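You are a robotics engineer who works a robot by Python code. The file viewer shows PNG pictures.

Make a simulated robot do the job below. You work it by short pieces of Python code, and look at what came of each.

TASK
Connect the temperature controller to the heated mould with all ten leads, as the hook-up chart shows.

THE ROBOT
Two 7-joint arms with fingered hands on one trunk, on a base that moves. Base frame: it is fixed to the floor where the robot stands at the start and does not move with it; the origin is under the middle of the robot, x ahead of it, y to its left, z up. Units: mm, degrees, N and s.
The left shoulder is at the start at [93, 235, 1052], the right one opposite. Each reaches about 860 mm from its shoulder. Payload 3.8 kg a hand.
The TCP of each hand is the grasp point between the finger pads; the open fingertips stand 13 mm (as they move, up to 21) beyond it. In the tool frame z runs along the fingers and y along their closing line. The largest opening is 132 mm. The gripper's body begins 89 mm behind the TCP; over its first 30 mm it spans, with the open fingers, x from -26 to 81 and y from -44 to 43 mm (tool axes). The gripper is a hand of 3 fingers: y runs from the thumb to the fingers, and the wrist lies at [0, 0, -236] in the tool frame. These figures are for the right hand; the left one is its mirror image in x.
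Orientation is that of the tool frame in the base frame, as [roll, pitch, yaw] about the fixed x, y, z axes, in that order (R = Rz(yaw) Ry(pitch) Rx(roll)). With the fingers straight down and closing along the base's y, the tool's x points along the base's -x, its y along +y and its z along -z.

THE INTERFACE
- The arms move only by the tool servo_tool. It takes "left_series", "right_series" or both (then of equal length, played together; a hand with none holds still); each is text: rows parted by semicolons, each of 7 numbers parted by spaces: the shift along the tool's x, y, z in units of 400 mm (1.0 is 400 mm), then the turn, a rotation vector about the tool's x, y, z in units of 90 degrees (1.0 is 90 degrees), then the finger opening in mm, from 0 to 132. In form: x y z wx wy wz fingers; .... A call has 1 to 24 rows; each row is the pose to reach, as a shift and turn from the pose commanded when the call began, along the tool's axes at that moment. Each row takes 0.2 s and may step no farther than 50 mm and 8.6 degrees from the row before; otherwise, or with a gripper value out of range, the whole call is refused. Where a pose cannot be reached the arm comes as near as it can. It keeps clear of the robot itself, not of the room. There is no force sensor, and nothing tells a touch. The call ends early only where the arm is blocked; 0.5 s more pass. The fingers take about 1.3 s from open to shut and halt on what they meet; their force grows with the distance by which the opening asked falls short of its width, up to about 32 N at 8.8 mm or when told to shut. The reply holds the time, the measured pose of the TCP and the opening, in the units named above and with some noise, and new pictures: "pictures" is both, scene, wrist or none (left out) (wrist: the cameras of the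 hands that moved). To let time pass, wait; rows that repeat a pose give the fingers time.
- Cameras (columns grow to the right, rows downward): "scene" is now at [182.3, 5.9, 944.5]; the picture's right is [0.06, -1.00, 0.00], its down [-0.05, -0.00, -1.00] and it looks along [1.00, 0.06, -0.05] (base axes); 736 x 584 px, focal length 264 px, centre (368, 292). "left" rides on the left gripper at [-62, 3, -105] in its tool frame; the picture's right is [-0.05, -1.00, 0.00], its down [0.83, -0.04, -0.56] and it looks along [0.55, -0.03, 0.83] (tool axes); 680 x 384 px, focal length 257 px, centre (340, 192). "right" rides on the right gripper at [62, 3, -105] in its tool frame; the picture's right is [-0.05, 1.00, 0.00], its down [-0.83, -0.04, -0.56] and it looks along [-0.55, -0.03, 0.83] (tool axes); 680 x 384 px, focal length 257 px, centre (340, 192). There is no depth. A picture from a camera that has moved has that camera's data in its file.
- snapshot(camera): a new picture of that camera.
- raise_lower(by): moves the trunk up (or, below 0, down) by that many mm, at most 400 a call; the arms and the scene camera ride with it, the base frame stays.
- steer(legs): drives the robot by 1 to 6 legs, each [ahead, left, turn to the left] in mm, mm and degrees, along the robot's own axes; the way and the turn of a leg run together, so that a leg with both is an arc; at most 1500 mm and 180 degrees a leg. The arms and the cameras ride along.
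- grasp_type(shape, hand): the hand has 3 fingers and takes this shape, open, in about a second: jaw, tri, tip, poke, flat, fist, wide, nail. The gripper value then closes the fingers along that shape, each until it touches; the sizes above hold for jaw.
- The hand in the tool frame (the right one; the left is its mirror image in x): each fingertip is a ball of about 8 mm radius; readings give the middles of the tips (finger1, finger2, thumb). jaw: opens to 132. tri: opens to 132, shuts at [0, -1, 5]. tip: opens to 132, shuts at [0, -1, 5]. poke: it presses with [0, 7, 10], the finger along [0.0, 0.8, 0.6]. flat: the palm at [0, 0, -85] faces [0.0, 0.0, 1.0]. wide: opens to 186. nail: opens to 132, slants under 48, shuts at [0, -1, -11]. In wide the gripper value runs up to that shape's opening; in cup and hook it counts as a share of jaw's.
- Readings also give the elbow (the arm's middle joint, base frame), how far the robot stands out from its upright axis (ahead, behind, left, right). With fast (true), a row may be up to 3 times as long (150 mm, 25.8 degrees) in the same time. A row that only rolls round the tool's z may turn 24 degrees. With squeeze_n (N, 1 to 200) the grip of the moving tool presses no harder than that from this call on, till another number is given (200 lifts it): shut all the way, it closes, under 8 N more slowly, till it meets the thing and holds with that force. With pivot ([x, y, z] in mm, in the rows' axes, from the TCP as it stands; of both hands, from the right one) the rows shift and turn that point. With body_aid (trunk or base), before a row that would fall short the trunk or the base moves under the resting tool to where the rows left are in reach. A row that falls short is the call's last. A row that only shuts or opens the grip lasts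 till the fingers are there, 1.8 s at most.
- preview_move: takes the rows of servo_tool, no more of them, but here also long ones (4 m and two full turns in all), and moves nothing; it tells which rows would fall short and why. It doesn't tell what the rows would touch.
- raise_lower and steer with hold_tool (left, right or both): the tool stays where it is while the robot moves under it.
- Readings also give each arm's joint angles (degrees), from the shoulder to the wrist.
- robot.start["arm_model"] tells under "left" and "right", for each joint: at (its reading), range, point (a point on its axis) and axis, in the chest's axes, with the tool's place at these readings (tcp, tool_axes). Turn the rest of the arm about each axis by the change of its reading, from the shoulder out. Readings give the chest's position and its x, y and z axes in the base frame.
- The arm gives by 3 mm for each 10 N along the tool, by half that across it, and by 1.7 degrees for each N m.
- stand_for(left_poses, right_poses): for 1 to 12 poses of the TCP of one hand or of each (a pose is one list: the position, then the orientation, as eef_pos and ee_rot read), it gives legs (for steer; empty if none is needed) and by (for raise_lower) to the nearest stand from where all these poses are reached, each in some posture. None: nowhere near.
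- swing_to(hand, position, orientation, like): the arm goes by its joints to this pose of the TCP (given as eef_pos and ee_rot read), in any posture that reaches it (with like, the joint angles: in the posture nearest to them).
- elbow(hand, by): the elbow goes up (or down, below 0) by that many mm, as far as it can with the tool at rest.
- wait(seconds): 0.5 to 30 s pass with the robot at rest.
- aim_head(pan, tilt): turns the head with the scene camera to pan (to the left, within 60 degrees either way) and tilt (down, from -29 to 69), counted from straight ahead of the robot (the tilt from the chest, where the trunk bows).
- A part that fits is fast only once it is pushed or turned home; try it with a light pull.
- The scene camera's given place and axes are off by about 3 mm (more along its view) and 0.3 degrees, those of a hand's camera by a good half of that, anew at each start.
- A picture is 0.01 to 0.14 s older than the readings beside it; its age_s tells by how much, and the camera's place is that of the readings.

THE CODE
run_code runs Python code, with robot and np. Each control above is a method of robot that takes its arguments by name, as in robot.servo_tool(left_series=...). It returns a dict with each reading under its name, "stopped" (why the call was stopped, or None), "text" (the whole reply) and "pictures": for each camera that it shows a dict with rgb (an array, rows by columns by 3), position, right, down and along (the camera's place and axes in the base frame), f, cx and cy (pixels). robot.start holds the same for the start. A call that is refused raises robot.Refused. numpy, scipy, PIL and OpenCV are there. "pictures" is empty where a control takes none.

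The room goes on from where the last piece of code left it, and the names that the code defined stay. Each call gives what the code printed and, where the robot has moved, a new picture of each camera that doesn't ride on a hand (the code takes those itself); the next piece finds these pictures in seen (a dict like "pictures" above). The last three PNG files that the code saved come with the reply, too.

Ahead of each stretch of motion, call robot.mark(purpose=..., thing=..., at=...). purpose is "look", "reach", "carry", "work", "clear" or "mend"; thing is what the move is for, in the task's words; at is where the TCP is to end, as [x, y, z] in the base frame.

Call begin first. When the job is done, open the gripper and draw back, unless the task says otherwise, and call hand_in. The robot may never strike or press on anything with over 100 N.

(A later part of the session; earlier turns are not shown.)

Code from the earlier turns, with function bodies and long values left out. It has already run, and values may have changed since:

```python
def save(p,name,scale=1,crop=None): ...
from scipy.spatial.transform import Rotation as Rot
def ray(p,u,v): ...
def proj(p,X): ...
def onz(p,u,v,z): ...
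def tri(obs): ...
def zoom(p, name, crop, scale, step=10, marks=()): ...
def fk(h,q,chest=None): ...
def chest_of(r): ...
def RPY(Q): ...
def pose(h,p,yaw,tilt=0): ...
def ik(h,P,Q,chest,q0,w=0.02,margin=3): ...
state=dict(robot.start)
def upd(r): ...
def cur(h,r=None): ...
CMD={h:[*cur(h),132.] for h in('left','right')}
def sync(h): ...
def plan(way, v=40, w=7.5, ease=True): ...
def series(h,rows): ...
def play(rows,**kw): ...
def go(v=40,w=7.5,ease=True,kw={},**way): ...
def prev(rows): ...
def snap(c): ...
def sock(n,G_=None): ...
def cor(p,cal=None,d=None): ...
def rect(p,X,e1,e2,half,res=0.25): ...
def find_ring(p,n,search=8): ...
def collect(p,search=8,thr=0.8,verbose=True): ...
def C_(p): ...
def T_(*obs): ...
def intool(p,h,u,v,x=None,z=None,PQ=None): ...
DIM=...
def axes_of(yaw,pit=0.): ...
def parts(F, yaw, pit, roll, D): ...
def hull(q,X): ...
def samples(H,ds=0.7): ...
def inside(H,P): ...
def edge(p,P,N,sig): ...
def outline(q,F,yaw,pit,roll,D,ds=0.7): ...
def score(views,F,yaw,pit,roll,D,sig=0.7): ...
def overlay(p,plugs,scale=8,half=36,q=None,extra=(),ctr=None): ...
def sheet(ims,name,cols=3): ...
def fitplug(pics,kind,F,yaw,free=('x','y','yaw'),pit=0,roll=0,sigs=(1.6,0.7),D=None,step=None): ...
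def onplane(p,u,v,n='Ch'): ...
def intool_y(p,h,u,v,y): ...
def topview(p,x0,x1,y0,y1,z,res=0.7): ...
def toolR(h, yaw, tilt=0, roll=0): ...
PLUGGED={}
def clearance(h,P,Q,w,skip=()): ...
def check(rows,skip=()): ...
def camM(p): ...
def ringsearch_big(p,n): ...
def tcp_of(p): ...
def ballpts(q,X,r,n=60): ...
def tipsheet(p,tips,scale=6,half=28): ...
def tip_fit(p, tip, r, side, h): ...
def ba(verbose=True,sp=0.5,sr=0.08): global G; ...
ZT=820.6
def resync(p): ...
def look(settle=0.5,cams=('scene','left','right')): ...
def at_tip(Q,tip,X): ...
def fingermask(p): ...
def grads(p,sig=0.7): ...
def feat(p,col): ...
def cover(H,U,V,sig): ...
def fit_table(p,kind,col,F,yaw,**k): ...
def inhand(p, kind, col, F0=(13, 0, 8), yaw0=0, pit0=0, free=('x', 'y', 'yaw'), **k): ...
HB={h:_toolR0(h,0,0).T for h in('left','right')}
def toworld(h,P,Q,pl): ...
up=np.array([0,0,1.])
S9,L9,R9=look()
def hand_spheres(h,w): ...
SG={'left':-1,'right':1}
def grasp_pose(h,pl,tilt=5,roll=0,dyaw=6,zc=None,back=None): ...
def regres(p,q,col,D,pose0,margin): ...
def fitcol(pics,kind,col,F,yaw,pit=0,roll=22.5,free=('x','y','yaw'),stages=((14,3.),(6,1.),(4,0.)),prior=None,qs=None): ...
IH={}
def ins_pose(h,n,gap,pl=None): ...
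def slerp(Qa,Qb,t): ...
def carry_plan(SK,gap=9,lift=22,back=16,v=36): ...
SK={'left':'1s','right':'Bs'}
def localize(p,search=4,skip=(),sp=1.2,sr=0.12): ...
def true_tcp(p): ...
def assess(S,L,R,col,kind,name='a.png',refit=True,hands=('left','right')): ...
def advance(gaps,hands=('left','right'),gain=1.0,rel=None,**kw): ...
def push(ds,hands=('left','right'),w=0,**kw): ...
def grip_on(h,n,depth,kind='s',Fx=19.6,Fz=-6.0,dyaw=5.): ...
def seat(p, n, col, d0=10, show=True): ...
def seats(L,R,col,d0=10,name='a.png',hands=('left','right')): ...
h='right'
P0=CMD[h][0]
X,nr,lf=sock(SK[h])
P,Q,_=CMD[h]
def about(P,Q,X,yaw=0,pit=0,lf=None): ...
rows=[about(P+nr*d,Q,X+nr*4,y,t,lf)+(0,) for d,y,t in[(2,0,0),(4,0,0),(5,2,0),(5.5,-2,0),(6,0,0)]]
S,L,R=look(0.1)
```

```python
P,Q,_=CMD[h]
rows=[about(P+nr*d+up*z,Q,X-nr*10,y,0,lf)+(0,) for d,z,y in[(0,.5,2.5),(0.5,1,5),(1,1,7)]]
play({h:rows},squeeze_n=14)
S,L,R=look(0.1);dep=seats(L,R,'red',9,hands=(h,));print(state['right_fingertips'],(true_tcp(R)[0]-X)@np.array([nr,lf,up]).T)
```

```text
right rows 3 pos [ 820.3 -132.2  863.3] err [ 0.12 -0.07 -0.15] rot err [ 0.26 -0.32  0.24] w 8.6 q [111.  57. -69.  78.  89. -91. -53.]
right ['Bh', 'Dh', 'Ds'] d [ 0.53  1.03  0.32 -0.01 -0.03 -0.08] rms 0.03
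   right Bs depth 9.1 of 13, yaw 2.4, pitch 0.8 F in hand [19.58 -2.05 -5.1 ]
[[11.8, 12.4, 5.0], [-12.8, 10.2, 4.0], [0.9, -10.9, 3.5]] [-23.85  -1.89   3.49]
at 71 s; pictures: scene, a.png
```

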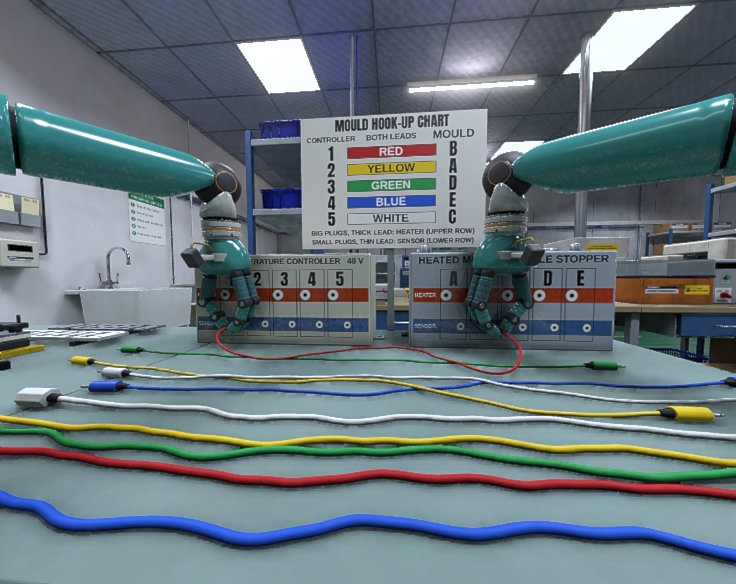

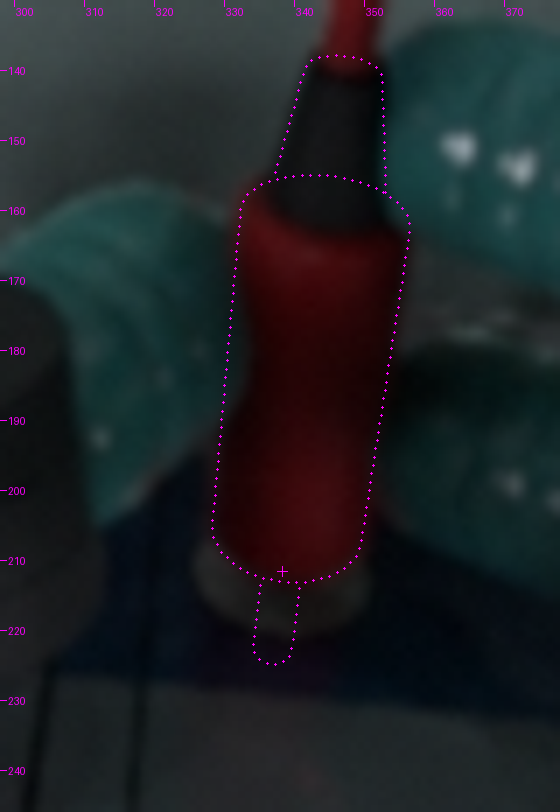

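```python
robot.mark(purpose='work',thing='red sensor lead: light pull on both plugs',at=[819,-131,864])
print(seats(L,R,'red',9,'c.png'))
rows={}
for h in SK:
    (P,Q),pl=grip_on(h,SK[h],9.1,Fx=17.6,Fz=-5.8,dyaw=1.);P0,Q0,_=CMD[h];nr=sock(SK[h])[1]
    if h=='right': CMD[h][0]=P0+nr*3.0   # the command stands this far ahead of the loaded hand
    rows[h]=[(P0,slerp(Q0,Q,.3),18),(P,Q,18)]
play(rows)
S,L,R=look(0.2);dep=seats(L,R,'red',9,'b.png')
```

```text
left ['2h', '4s'] d [2.17 0.12 0.16 0.01 0.06 0.04] rms 0.03
   left 1s depth 9.0 of 13, yaw 2.6, pitch 0.8 F in hand [24.42  2.85 -5.92]
right ['Bh', 'Dh', 'Ds'] d [ 0.53  1.03  0.32 -0.01 -0.03 -0.08] rms 0.03
   right Bs depth 9.1 of 13, yaw 2.4, pitch 0.8 F in hand [19.58 -2.05 -5.1 ]
{'left': np.float64(9.012767555694614), 'right': np.float64(9.098451538355027)}
left rows 2 pos [829.7 331.2 865.4] err [-1.21  0.52  1.14] rot err [-0.09  0.   -0.22] w 15.6 q [112.  66. -74.  75.  93. -87. -58.]
right rows 2 pos [ 822.6 -129.5  864.4] err [0.98 0.74 0.14] rot err [-0.11 -0.3  -0.03] w 15.1 q [111.  56. -69.  78.  88. -91. -43.]
left ['2h', '3s', '4s'] d [1.15 0.14 0.52 0.01 0.12 0.12] rms 0.09
   left 1s depth 9.5 of 13, yaw 1.0, pitch 0.9 F in hand [17.93  0.13 -6.4 ]
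right ['Ch', 'Ds', 'Es'] d [ 0.77 -0.47  1.06  0.01  0.05  0.03] rms 0.03
   right Bs depth 8.7 of 13, yaw -1.4, pitch 0.5 F in hand [16.26 -1.16 -5.68]
at 72 s; pictures: scene, c.png, b.png
```

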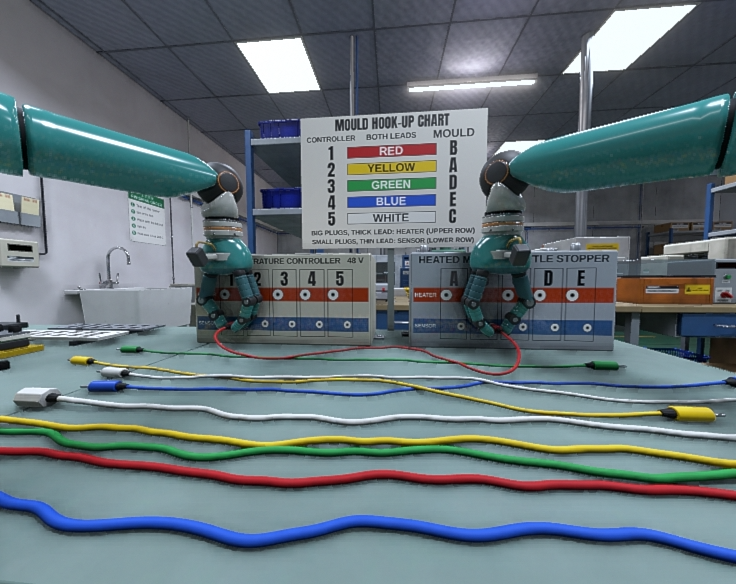

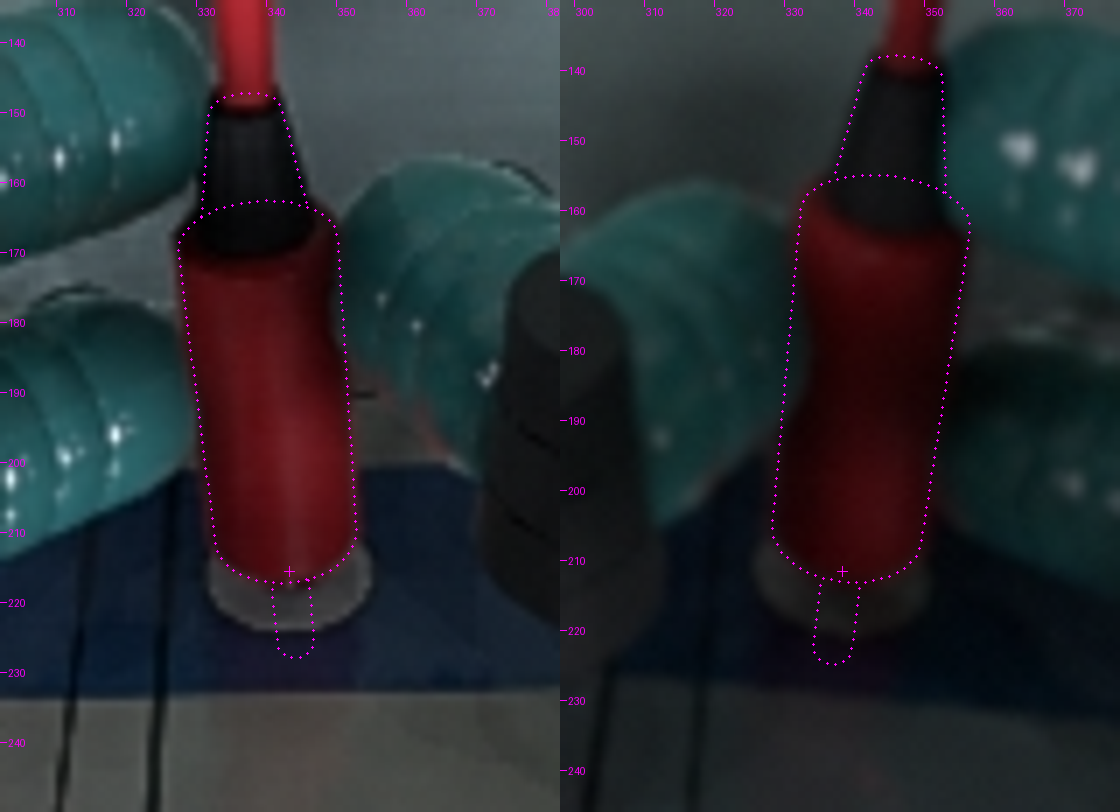

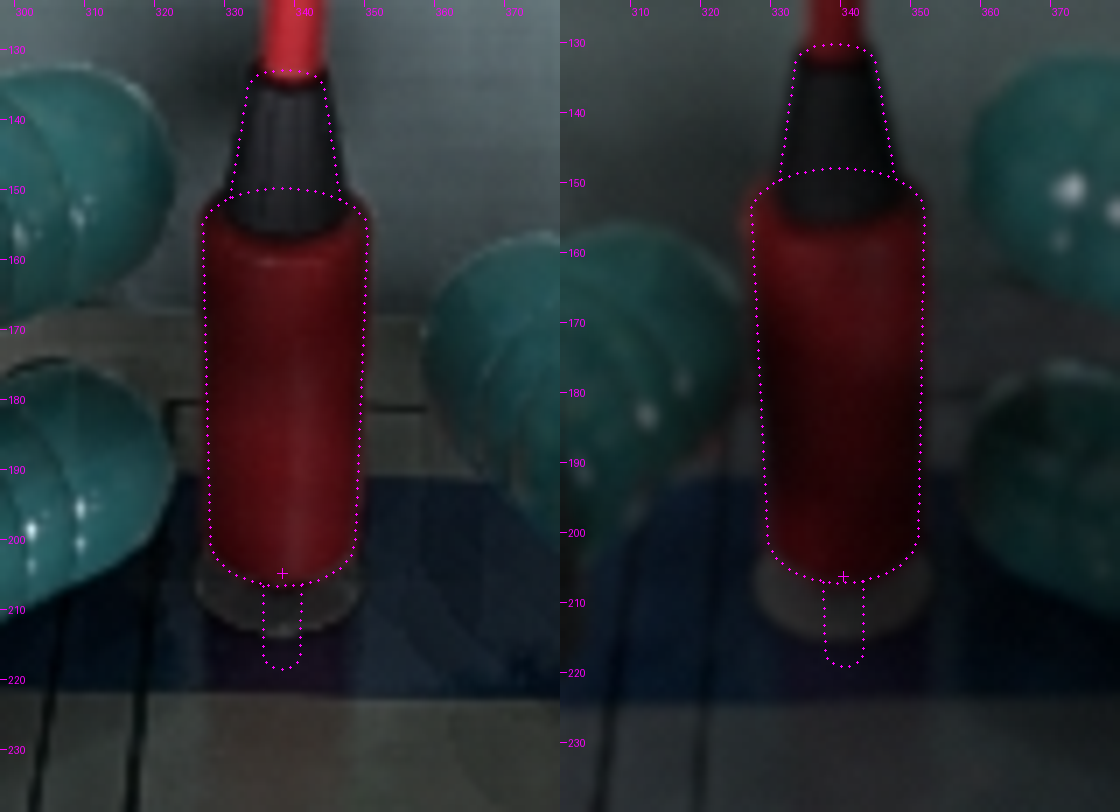

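```python
push([0],squeeze_n=2);print(state['left_fingertips'],state['right_fingertips'])
S,L,R=look(0.2);dep=seats(L,R,'red',9,'b.png')
push([-1.5,-3.5],squeeze_n=2);print(state['left_fingertips'],state['right_fingertips'])
S,L,R=look(0.2);dep=seats(L,R,'red',8)
```

```text
left rows 1 pos [829.6 330.8 865.1] err [-1.32 -0.61  0.34] rot err [-0.11 -0.05  0.02] w 7.8 q [112.  66. -74.  75.  93. -87. -58.]
right rows 1 pos [ 822.5 -130.   864.5] err [-0.05 -0.24  0.38] rot err [-0.08  0.01  0.13] w 7.6 q [111.  56. -69.  78.  88. -91. -43.]
[[-13.0, 13.0, 4.7], [11.4, 12.4, 6.1], [-0.3, -13.0, 4.4]] [[11.8, 12.8, 4.9], [-11.8, 11.6, 4.5], [0.0, -14.1, 5.5]]
left ['3s', '4s'] d [ 1.31 -0.11  0.76  0.    0.04  0.02] rms 0.03
   left 1s depth 9.0 of 13, yaw 0.3, pitch 0.7 F in hand [17.67  0.53 -5.67]
right ['Ch', 'Ds', 'Es'] d [ 0.87 -0.43  0.78  0.01  0.02  0.02] rms 0.04
   right Bs depth 8.2 of 13, yaw -1.1, pitch 0.3 F in hand [15.89 -0.73 -5.94]
left rows 2 pos [827.  330.4 865.6] err [-0.22 -0.73  1.55] rot err [ 0.09 -0.23  0.24] w 8.1 q [111.  67. -74.  76.  93. -87. -58.]
right rows 2 pos [ 817.6 -129.8  865. ] err [-1.25  0.31  0.56] rot err [ 0.01 -0.02  0.1 ] w 7.6 q [111.  57. -69.  79.  88. -91. -42.]
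[[-12.0, 12.6, 5.7], [11.4, 12.4, 6.1], [-0.3, -13.0, 4.4]] [[11.8, 12.8, 4.9], [-11.8, 11.6, 4.5], [-0.6, -12.9, 4.9]]
left ['3s', '4s'] d [ 1.02  0.89 -0.03 -0.02  0.   -0.02] rms 0.04
   left 1s depth 9.0 of 13, yaw 0.7, pitch 0.7 F in hand [20.17  0.53 -6.32]
right ['Ch', 'Ds', 'Es'] d [ 0.57  1.21  0.49 -0.02  0.04  0.01] rms 0.03
   right Bs depth 8.9 of 13, yaw -3.0, pitch 0.8 F in hand [19.7  -1.17 -7.03]
at 73 s; pictures: scene, b.png, a.png
```

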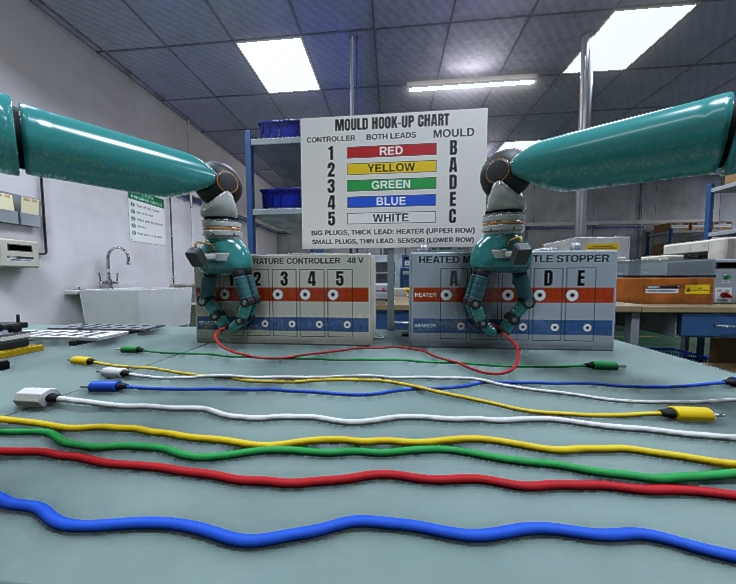

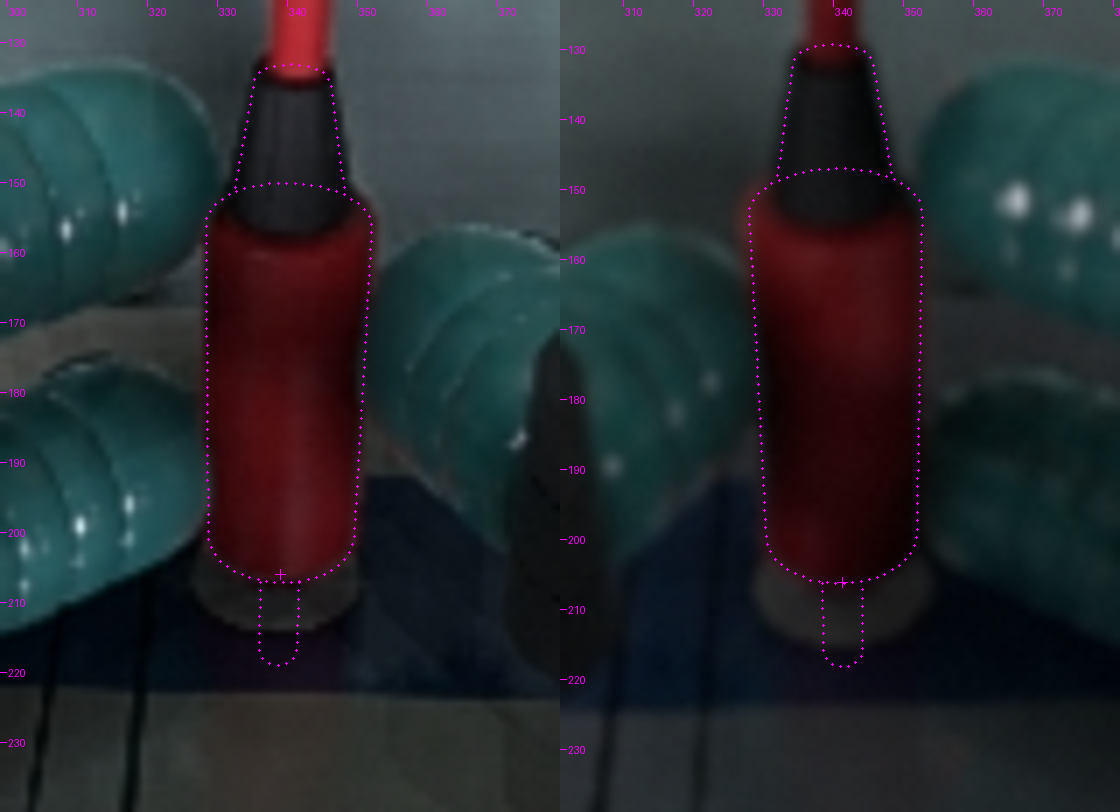

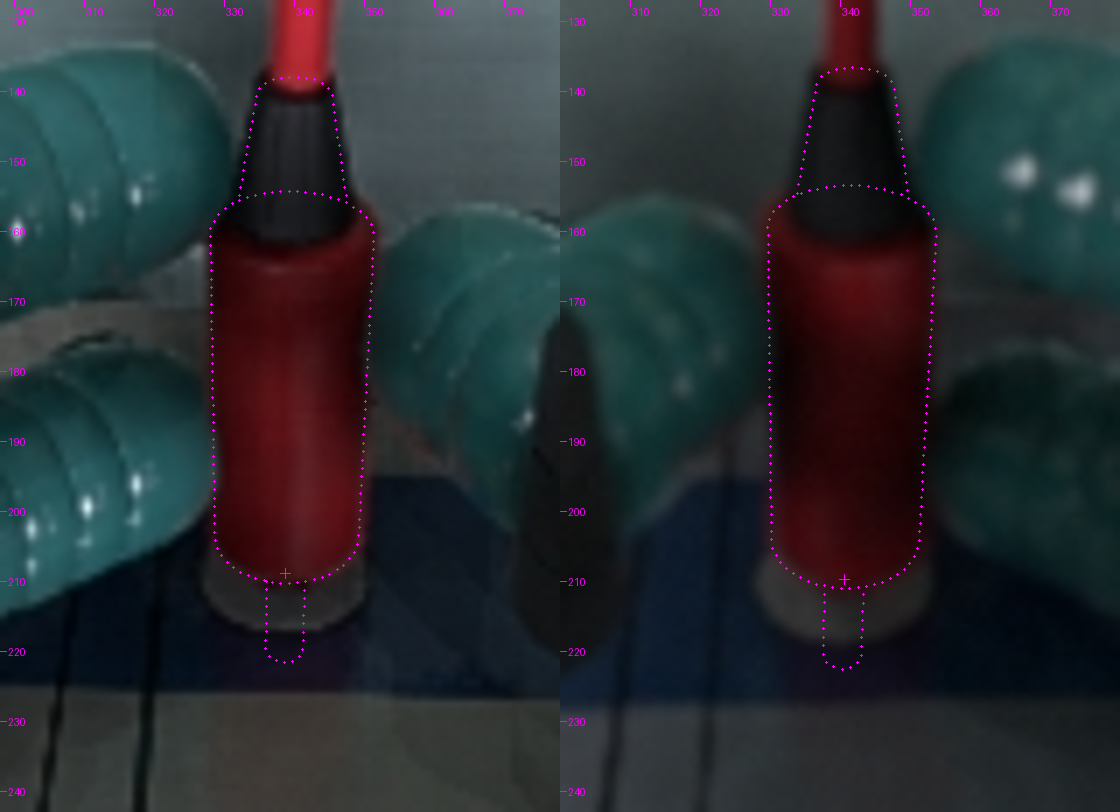

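```python
PLUGGED.update({'1s':'red','Bs':'red'})
TILT=3.;BACK=18.5;DYAW=3.
def grasp_pose(h,pl,tilt=None,roll=0,dyaw=None,zc=None,back=None):
    tilt=TILT if tilt is None else tilt;dyaw=DYAW if dyaw is None else dyaw
    F,yaw=pl[0],pl[1];f=axes_of(yaw)[0];Q=toolR(h,yaw+SG[h]*dyaw,tilt,roll);P=F-f*(back or BACK)
    P=P-Q@np.array([0,0,5.])*[1,1,0]+f*5*np.sin(np.radians(tilt));P[2]=ZT+12.7 if zc is None else zc
    return P,Q
def leave_and_reach(T,w_rel,w_open,hover=24,rise=34,v=40,mid=None):
    # T: {hand:(P,Q)} grasp poses; lets go, rises off the plug and sweeps to the hover above the next plug
    way={};first={}
    for h,(P1,Q1) in T.items():
        P0,Q0,_=CMD[h];nr=sock(SK[h])[1];first[h]=[(P0,Q0,w_rel)]
    play(first,squeeze_n=200)
    for h,(P1,Q1) in T.items():
        P0,Q0,_=CMD[h];nr=sock(SK[h])[1];a=P0-nr*8+up*(rise*.6);b=P0-nr*32+up*rise;H=P1+up*hover;zt=max(b[2]+5,H[2]+30,mid or 0)
        c=b+(H-b)*0.45;c[2]=zt;d=b+(H-b)*0.92;d[2]=H[2]+18
        way[h]=[(a,Q0,w_rel),(b,slerp(Q0,Q1,.08),w_rel),(c,slerp(Q0,Q1,.5),w_open),(d,slerp(Q0,Q1,.95),w_open),(H,Q1,w_open)]
    rows=plan(way,v=[16,28,v,v,18]);check(rows,skip=tuple(SK.values()));return rows
gL=(np.array([784.2,494.5,826.15]),87.);gR=(np.array([744,-254.7,826.15]),-93.)
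T={'left':grasp_pose('left',gL),'right':grasp_pose('right',gR)}
robot.mark(purpose='clear',thing='red sensor lead',at=[790,-130,900])
rows=leave_and_reach(T,19,21)
robot.mark(purpose='reach',thing='green sensor lead, both plugs',at=[float(x) for x in T['right'][0]])
play(rows)
S,L,R=look()
def survey(L,R,kind,col,gL,gR,name='a.png'):
    a,s=fit_table(L,kind,col,gL[0],gL[1]);b,s2=fit_table(R,kind,col,gR[0],gR[1]);print('left',a[0],'%.1f rms %.2f'%(a[1],s),'| right',b[0],'%.1f rms %.2f'%(b[1],s2))
    sheet([overlay(L,[a],4,(85,70)),overlay(R,[b],4,(85,70))],name,2);return a,b
gL,gR=survey(L,R,'s','green',gL,gR)
topview(S,600,860,-330,500,ZT+1.5,0.6).save('b.png')
```

```text
left rows 1 pos [827.1 330.5 865.4] err [-1.1  -0.61  0.96] rot err [ 0.11 -0.02  0.07] w 17.3 q [111.  67. -74.  76.  93. -87. -58.]
right rows 1 pos [ 817.  -129.3  864.2] err [-2.18  0.33 -0.9 ] rot err [-0.    0.07  0.12] w 18.7 q [111.  57. -69.  79.  88. -91. -42.]
left min clearance {'table': (np.float64(23.1), 16), 'ctl': (np.float64(6.3), 0), 'mould': (np.float64(268.1), 0), 'plugs': (999, 0)}
right min clearance {'table': (np.float64(23.1), 16), 'ctl': (np.float64(157.4), 0), 'mould': (np.float64(6.0), 0), 'plugs': (999, 0)}
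left rows 17 pos [783.7 475.3 857.5] err [ 0.48 -0.73  0.2 ] rot err [0.11 0.09 0.31] w 20.5 q [108.  80. -76.  74.  96. -89.  13.]
right rows 17 pos [ 744.4 -236.7  857.6] err [-0.55 -0.48  0.3 ] rot err [-0.1  0.   0. ] w 20.6 q [108.  76. -72.  96.  95. -92.  45.]
left [785.72 494.39 826.15] 87.3 rms 0.10 | right [ 744.95 -254.51  826.15] -91.9 rms 0.07
at 78 s; pictures: scene, a.png, b.png
```

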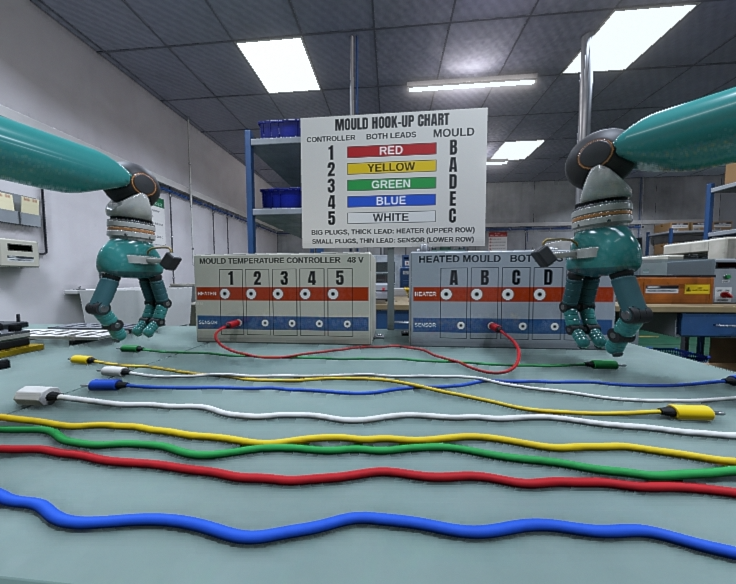

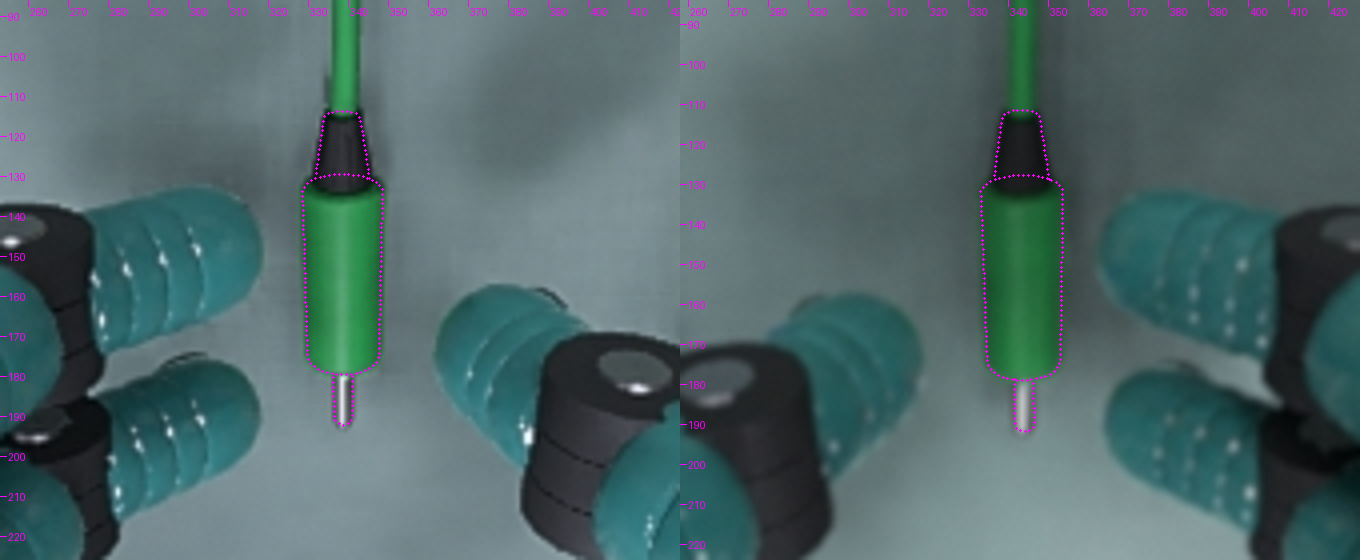

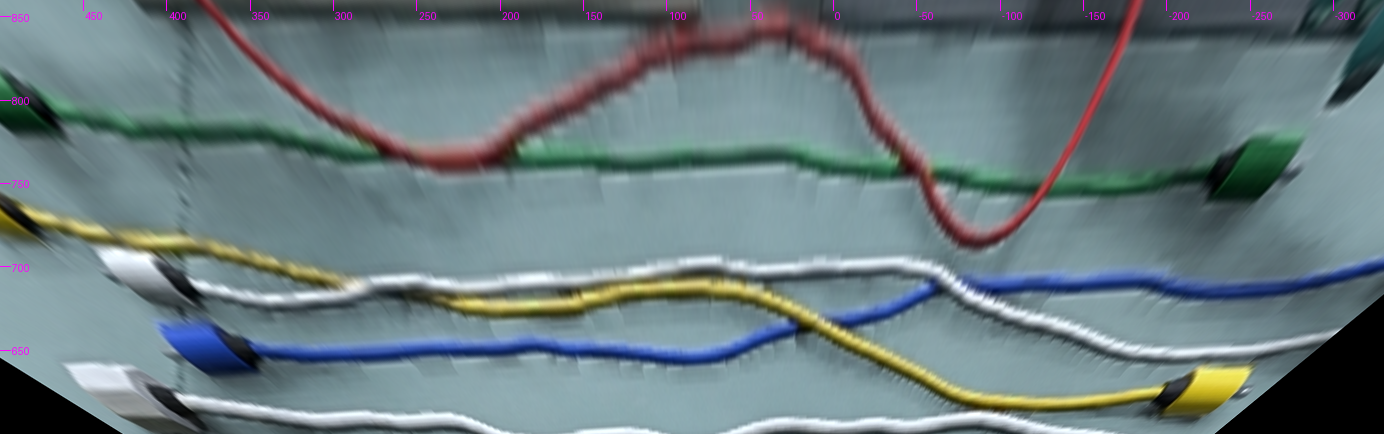

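```python
def descend(gL,gR,kind,col,w,zc={},roll={},back=None,dyaw=None,name='a.png'):
    g={'left':gL,'right':gR};rows={}
    for h in g:
        P,Q=grasp_pose(h,g[h],zc=zc.get(h),roll=roll.get(h,0),back=back,dyaw=dyaw);dz=CMD[h][0][2]-P[2]
        rows[h]=[(P+up*dz*t,Q,w) for t in(.62,.28,.07,0)]
    play(rows);S,L,R=look(0.2);a,b=survey(L,R,kind,col,gL,gR,name);err={}
    for h,p,pl in(('left',L,a),('right',R,b)):
        P,Q=grasp_pose(h,pl,zc=zc.get(h),roll=roll.get(h,0),back=back,dyaw=dyaw);f,l,_=axes_of(pl[1]);d=P-tcp_of(p)[0];err[h]=(d@f,d@l,d[2],f,l);print('  ',h,'to go: along %.1f across %.1f up %.1f'%err[h][:3])
    return a,b,err,L,R
def close_on(err,w,sq):
    rows={};mv=False
    for h,(a,c,z,f,l) in err.items():
        d=f*(a if abs(a)>0.9 else 0)+l*(c if abs(c)>1.5 else 0)+up*(z if z<-1.2 else 0);mv|=bool(np.abs(d).sum());P=CMD[h][0]+d;rows[h]=[(P,CMD[h][1],w),(P,CMD[h][1],0)]
    play(rows if mv else {h:r[1:] for h,r in rows.items()},squeeze_n=sq)
gL,gR,err,L,R=descend(gL,gR,'s','green',21)
```

```text
left rows 4 pos [782.3 476.8 834.5] err [-2.53  0.89  1.2 ] rot err [-0.5   0.05 -0.06] w 20.8 q [105.  80. -76.  75.  96. -86.  13.]
right rows 4 pos [ 746.2 -234.5  835.1] err [0.64 1.52 1.8 ] rot err [ 0.1  -0.1  -0.18] w 21.3 q [106.  75. -72.  95.  93. -89.  44.]
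left [785.59 493.4  826.15] 87.0 rms 0.11 | right [ 744.8  -254.28  826.15] -92.2 rms 0.07
   left to go: along -1.2 across -1.4 up 0.1
   right to go: along 1.0 across -1.1 up -1.3
at 80 s; pictures: scene, a.png
```

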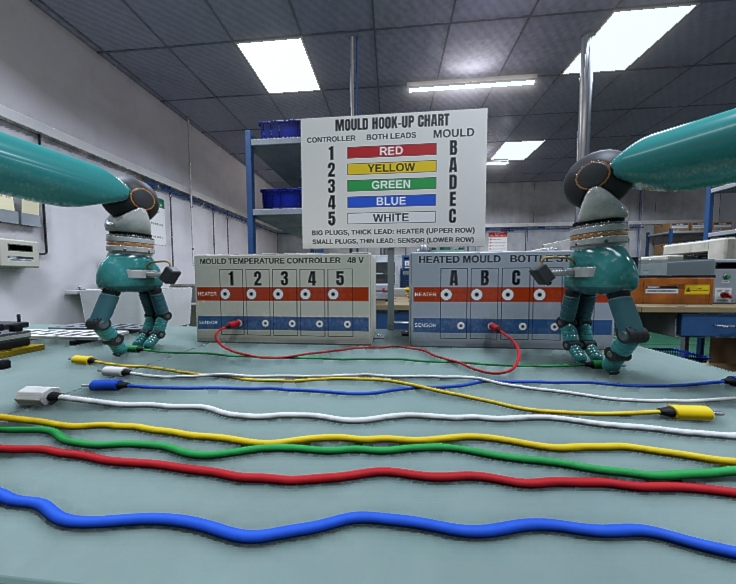

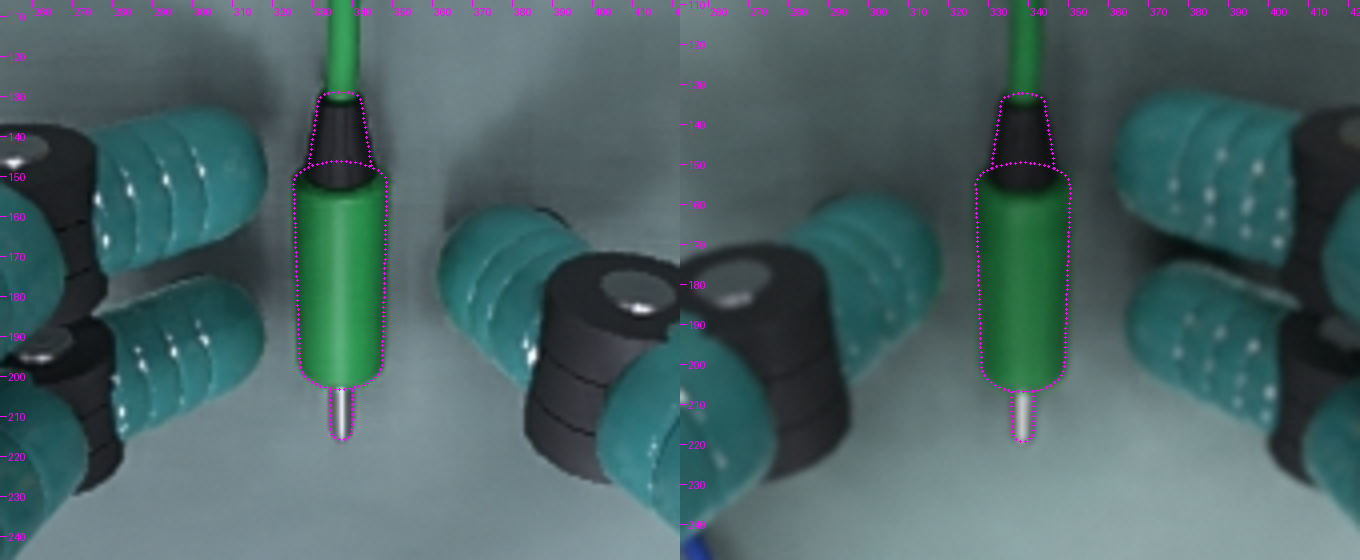

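```python
def close_on(err,w,sq,lo=-1.6,hi=2.2):
    rows={};mv=False
    for h,(a,c,z,f,l) in err.items():
        d=f*(a if(a<lo or a>hi) else 0)+l*(c if abs(c)>2.2 else 0)+up*(z if z<-1.6 else 0);mv|=bool(np.abs(d).sum());P=CMD[h][0]+d;rows[h]=[(P,CMD[h][1],w),(P,CMD[h][1],0)]
    play(rows if mv else {h:r[1:] for h,r in rows.items()},squeeze_n=sq)
def lift_check(kind,col,gL,gR,Lb,Rb,dz=(6,15,28),dx=(0,-2,-8),name='a.png'):
    # the plug's height and pitch in the hand come from its place on the bench just before closing
    for h,p,pl in(('left',Lb,gL),('right',Rb,gR)):
        P,Q=tcp_of(p);W=Q@HB[h];f=W.T@axes_of(pl[1])[0];IH[h]=(W.T@(pl[0]-P),np.degrees(np.arctan2(f[1],f[0])),np.degrees(np.arcsin(f[2])),22.5,DIM[kind]);print(h,'on bench, in hand',IH[h][0],'%.1f %.1f'%IH[h][1:3])
    play({h:[(CMD[h][0]+[x,0,z],CMD[h][1],0) for x,z in zip(dx,dz)] for h in SG});print(state['left_fingertips'],state['right_fingertips'])
    S,L,R=look(0.3);ims=[]
    for p in(L,R):
        h=p['cam'];r,s,q=inhand(p,kind,col,IH[h][0],IH[h][1],IH[h][2],stages=((9,2.),(6,1.),(4,0.)));IH[h]=r;print(h,'lifted',r[0],'%.1f %.1f'%r[1:3],'rms %.2f'%s);ims.append(overlay(p,[r],6,(55,58),q=q))
    sheet(ims,name,2);return S,L,R
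close_on(err,21,26)
robot.mark(purpose='carry',thing='green sensor lead to sockets 3 and D',at=[800,-234,868])
S,L,R=lift_check('s','green',gL,gR,L,R)
```

```text
left rows 1 pos [782.8 475.4 835.1] err [-0.51 -0.81  1.86] rot err [ 0.08 -0.19 -0.12] w 4.8 q [105.  80. -76.  75.  96. -86.  13.]
right rows 1 pos [ 745.3 -234.9  835. ] err [-1.28 -0.11  0.45] rot err [ 0.32  0.18 -0.09] w 4.7 q [106.  75. -72.  95.  93. -89.  44.]
left on bench, in hand [16.99 -0.53 -7.87] 2.8 -2.6
right on bench, in hand [18.99 -2.18 -9.38] -3.3 -2.9
left rows 3 pos [775.6 474.2 862. ] err [ 0.29 -2.01  0.76] rot err [ 0.2   0.   -0.01] w 5.2 q [107.  82. -75.  77.  96. -90.  14.]
right rows 3 pos [ 737.6 -235.2  858.4] err [-0.98 -0.41 -4.15] rot err [ 0.12  0.28 -0.1 ] w 0.6 q [108.  76. -71.  97.  95. -92.  45.]
[[-11.9, 11.2, 5.3], [12.3, 8.9, 4.4], [0.2, -9.9, 2.4]] [[12.3, 3.3, 1.8], [-12.2, 1.8, 3.5], [-0.6, -1.4, -0.1]]
left lifted [17.    2.1  -7.87] 7.9 -2.6 rms 0.11
right lifted [19.03  2.22 -9.38] 1.7 -2.9 rms 0.00
at 81 s; pictures: scene, a.png
```

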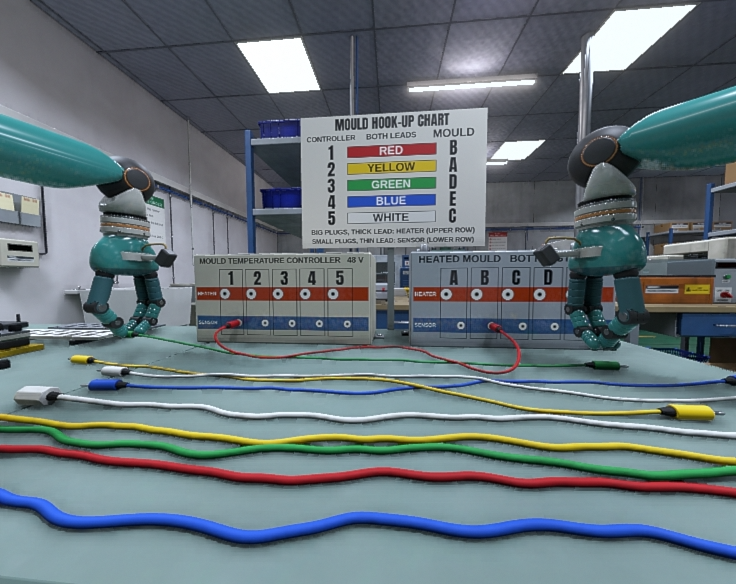

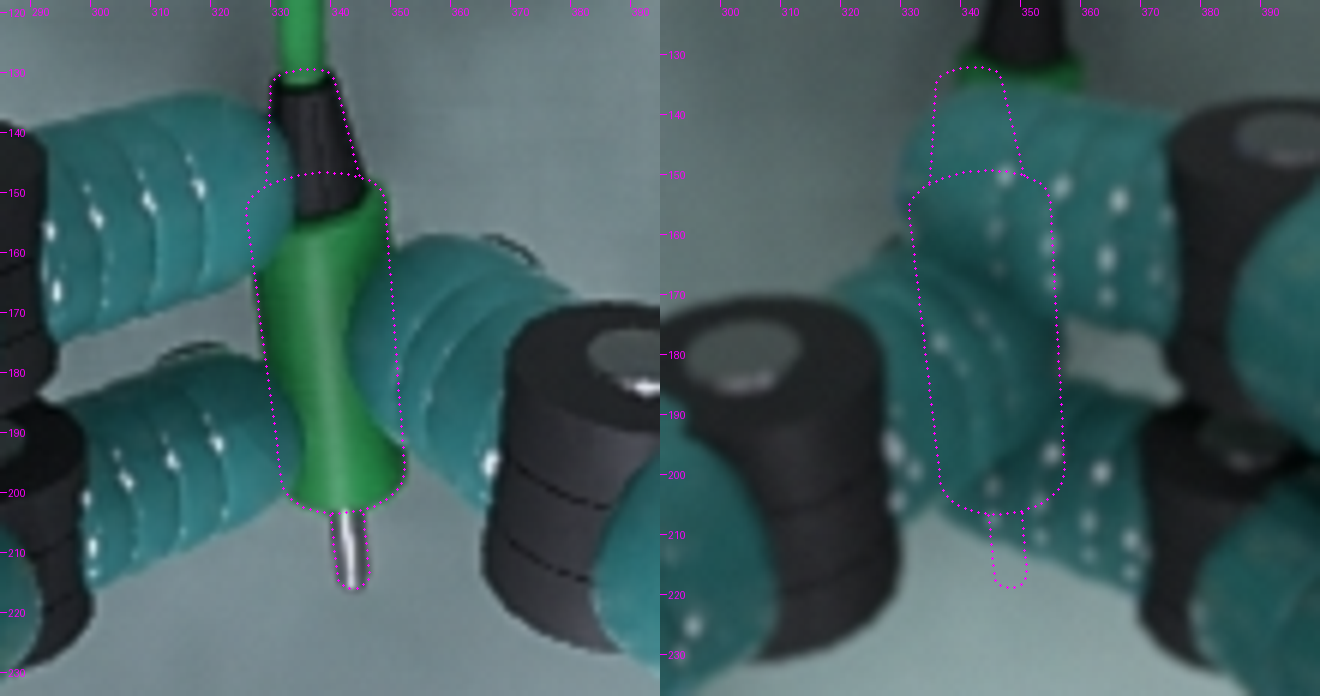

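```python
robot.mark(purpose='mend',thing='green sensor lead: grip the mould-end plug again',at=[745,-236,833])
P,Q=grasp_pose('right',gR)
play({'left':[tuple(CMD['left'][:2])+(0,)]*2,'right':[(P+up*24,Q,21)]*2},squeeze_n=10)
print(state['left_fingertips'])
S,L,R=look(0.3)
gR,s=fit_table(R,'s','green',gR[0],gR[1]);print(gR[:2],s)
r,s,q=inhand(L,'s','green',IH['left'][0],IH['left'][1],IH['left'][2],stages=((6,1.),(4,0.)));print(r[:3],s)
sheet([overlay(L,[r],6,(55,58),q=q),overlay(R,[gR],6,(55,58))],'a.png',2)
```

```text
left rows 2 pos [775.5 474.2 862.1] err [-0.37 -1.55  1.67] rot err [-0.05  0.04 -0.01] w 4.8 q [107.  82. -75.  77.  96. -90.  14.]
right rows 2 pos [ 747.9 -235.3  856.7] err [ 2.41  0.49 -0.6 ] rot err [ 0.21 -0.4   0.19] w 19.5 q [107.  75. -71.  95.  94. -92.  44.]
[[-11.9, 11.2, 5.3], [12.3, 8.9, 4.4], [0.2, -11.5, 4.2]]
(array([ 740.55, -254.23,  826.15]), np.float64(-94.85814446394696)) 0.07333802086386657
(array([16.72,  2.29, -7.87]), np.float64(7.5698856509236885), np.float64(-2.5988974918377012)) 0.11355326946780332
at 82 s; pictures: scene, a.png
```

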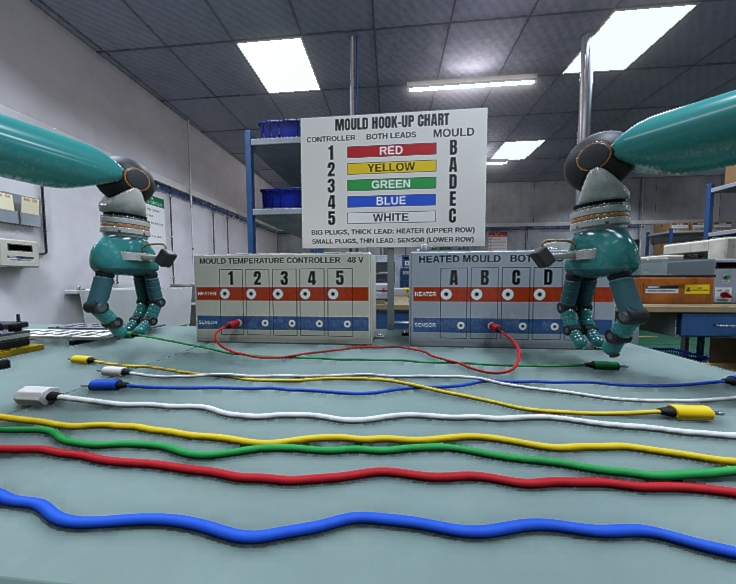

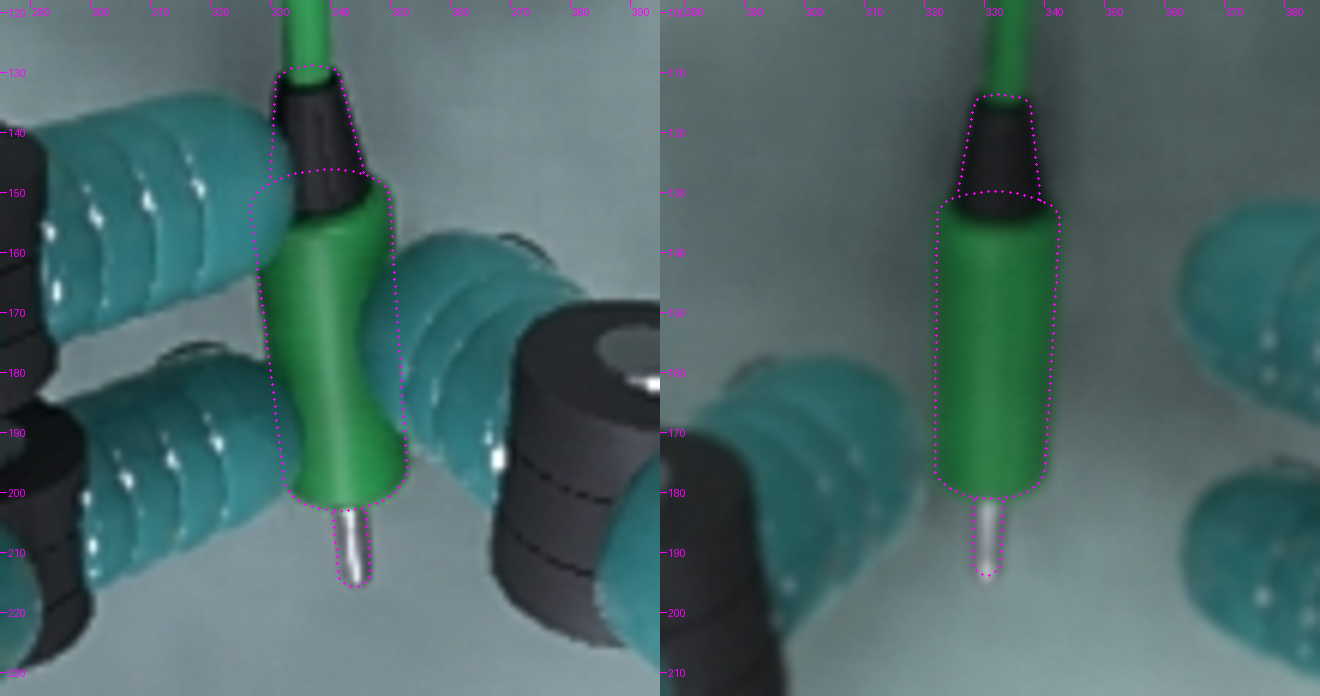

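```python
r=upd(robot.grasp_type(shape='nail',hand='right'));print(r['stopped'],state['right_fingertips'],state['right_width'])
P,Q=grasp_pose('right',gR);CMD['right'][2]=132
play({'right':[(P+up*22,Q,60),(P+up*16,Q,21),(P+up*16,Q,21)]},squeeze_n=200);print(state['right_fingertips'])
S,L,R=look(0.3);print(tcp_of(R)[0])
zoom(R,'r.png',(130,80,560,280),3,20);zoom(S,'b.png',(530,230,670,385),7,10)
```

```text
None [[11.6, 71.8, 6.7], [-11.8, 71.6, 5.9], [0.4, -74.5, 4.0]] 131.2
right rows 3 pos [ 740.3 -237.7  848.8] err [-1.8  -1.91 -0.5 ] rot err [-0.29  0.21  0.15] w 79.8 q [107.  76. -71.  96.  94. -92.  47.]
[[11.6, 42.5, 3.6], [-12.2, 40.9, 1.7], [0.4, -52.3, 3.9]]
[ 740.46 -236.68  850.22]
at 85 s; pictures: scene, r.png, b.png
```

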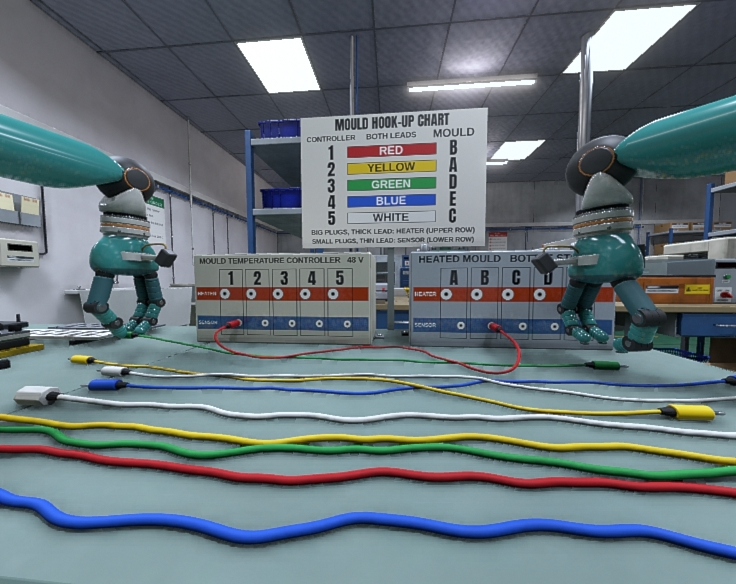

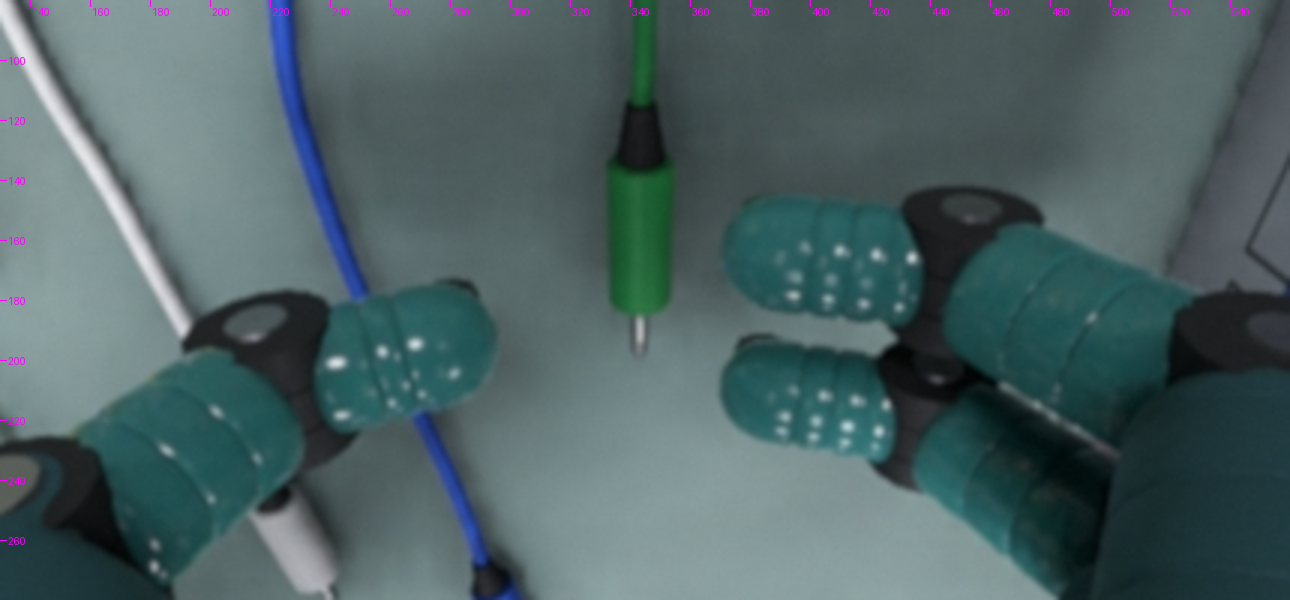

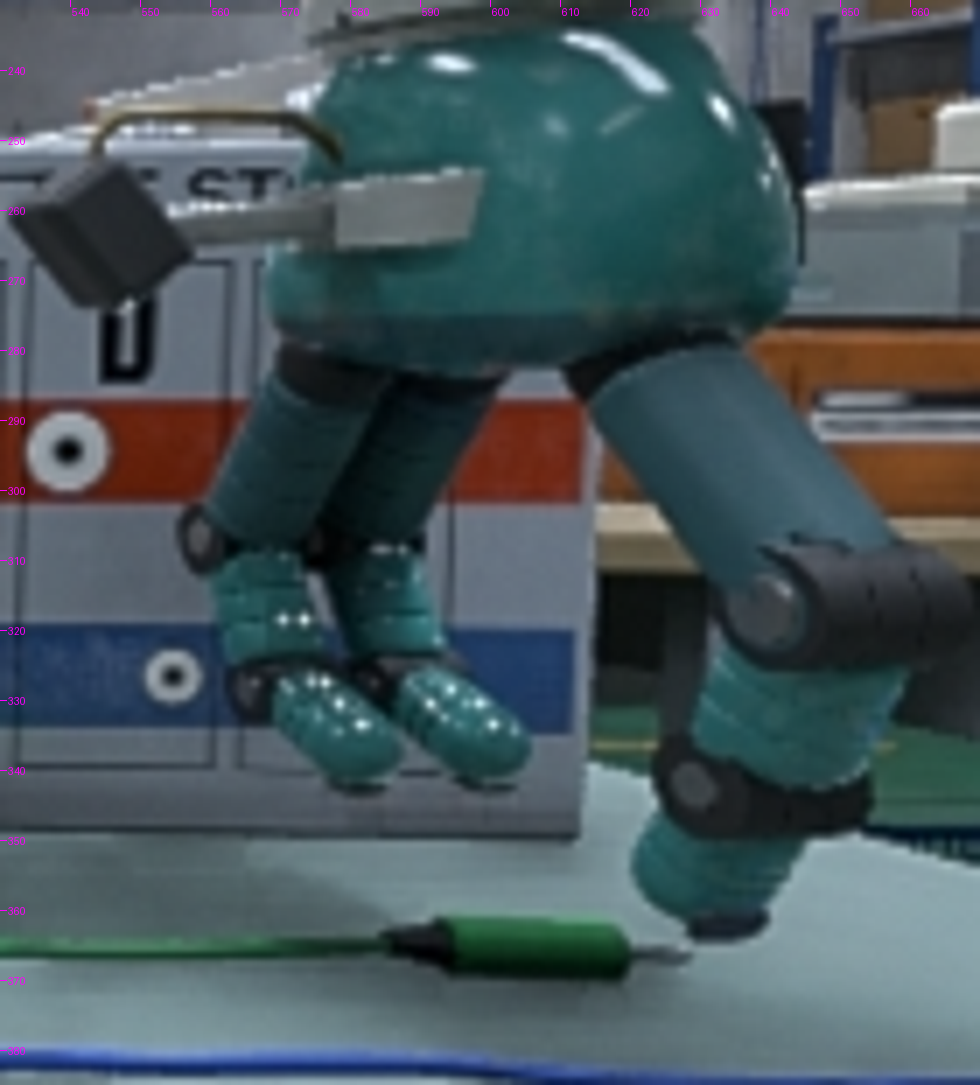

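```python
r=upd(robot.wait(seconds=0.5));print(state['right_fingertips'],state['right_width'],state['left_fingertips'])
S,L,R=look(0.0);print(tcp_of(R)[0])
gR,s=fit_table(R,'s','green',gR[0],gR[1]);print(gR[:2],s)
zoom(R,'r.png',(200,110,480,260),5,20);zoom(S,'b.png',(550,290,660,385),12,10)
```

```text
[[12.0, 17.4, -12.1], [-11.9, 17.6, -11.1], [-0.1, -22.2, -12.5]] 23.2 [[-11.9, 11.2, 5.3], [12.3, 8.9, 4.4], [0.2, -11.5, 4.2]]
[ 740.47 -236.68  850.22]
(array([ 740.53, -253.61,  826.15]), np.float64(-94.68178326653614)) 0.07144326900763784
at 86 s; pictures: scene, r.png, b.png
```

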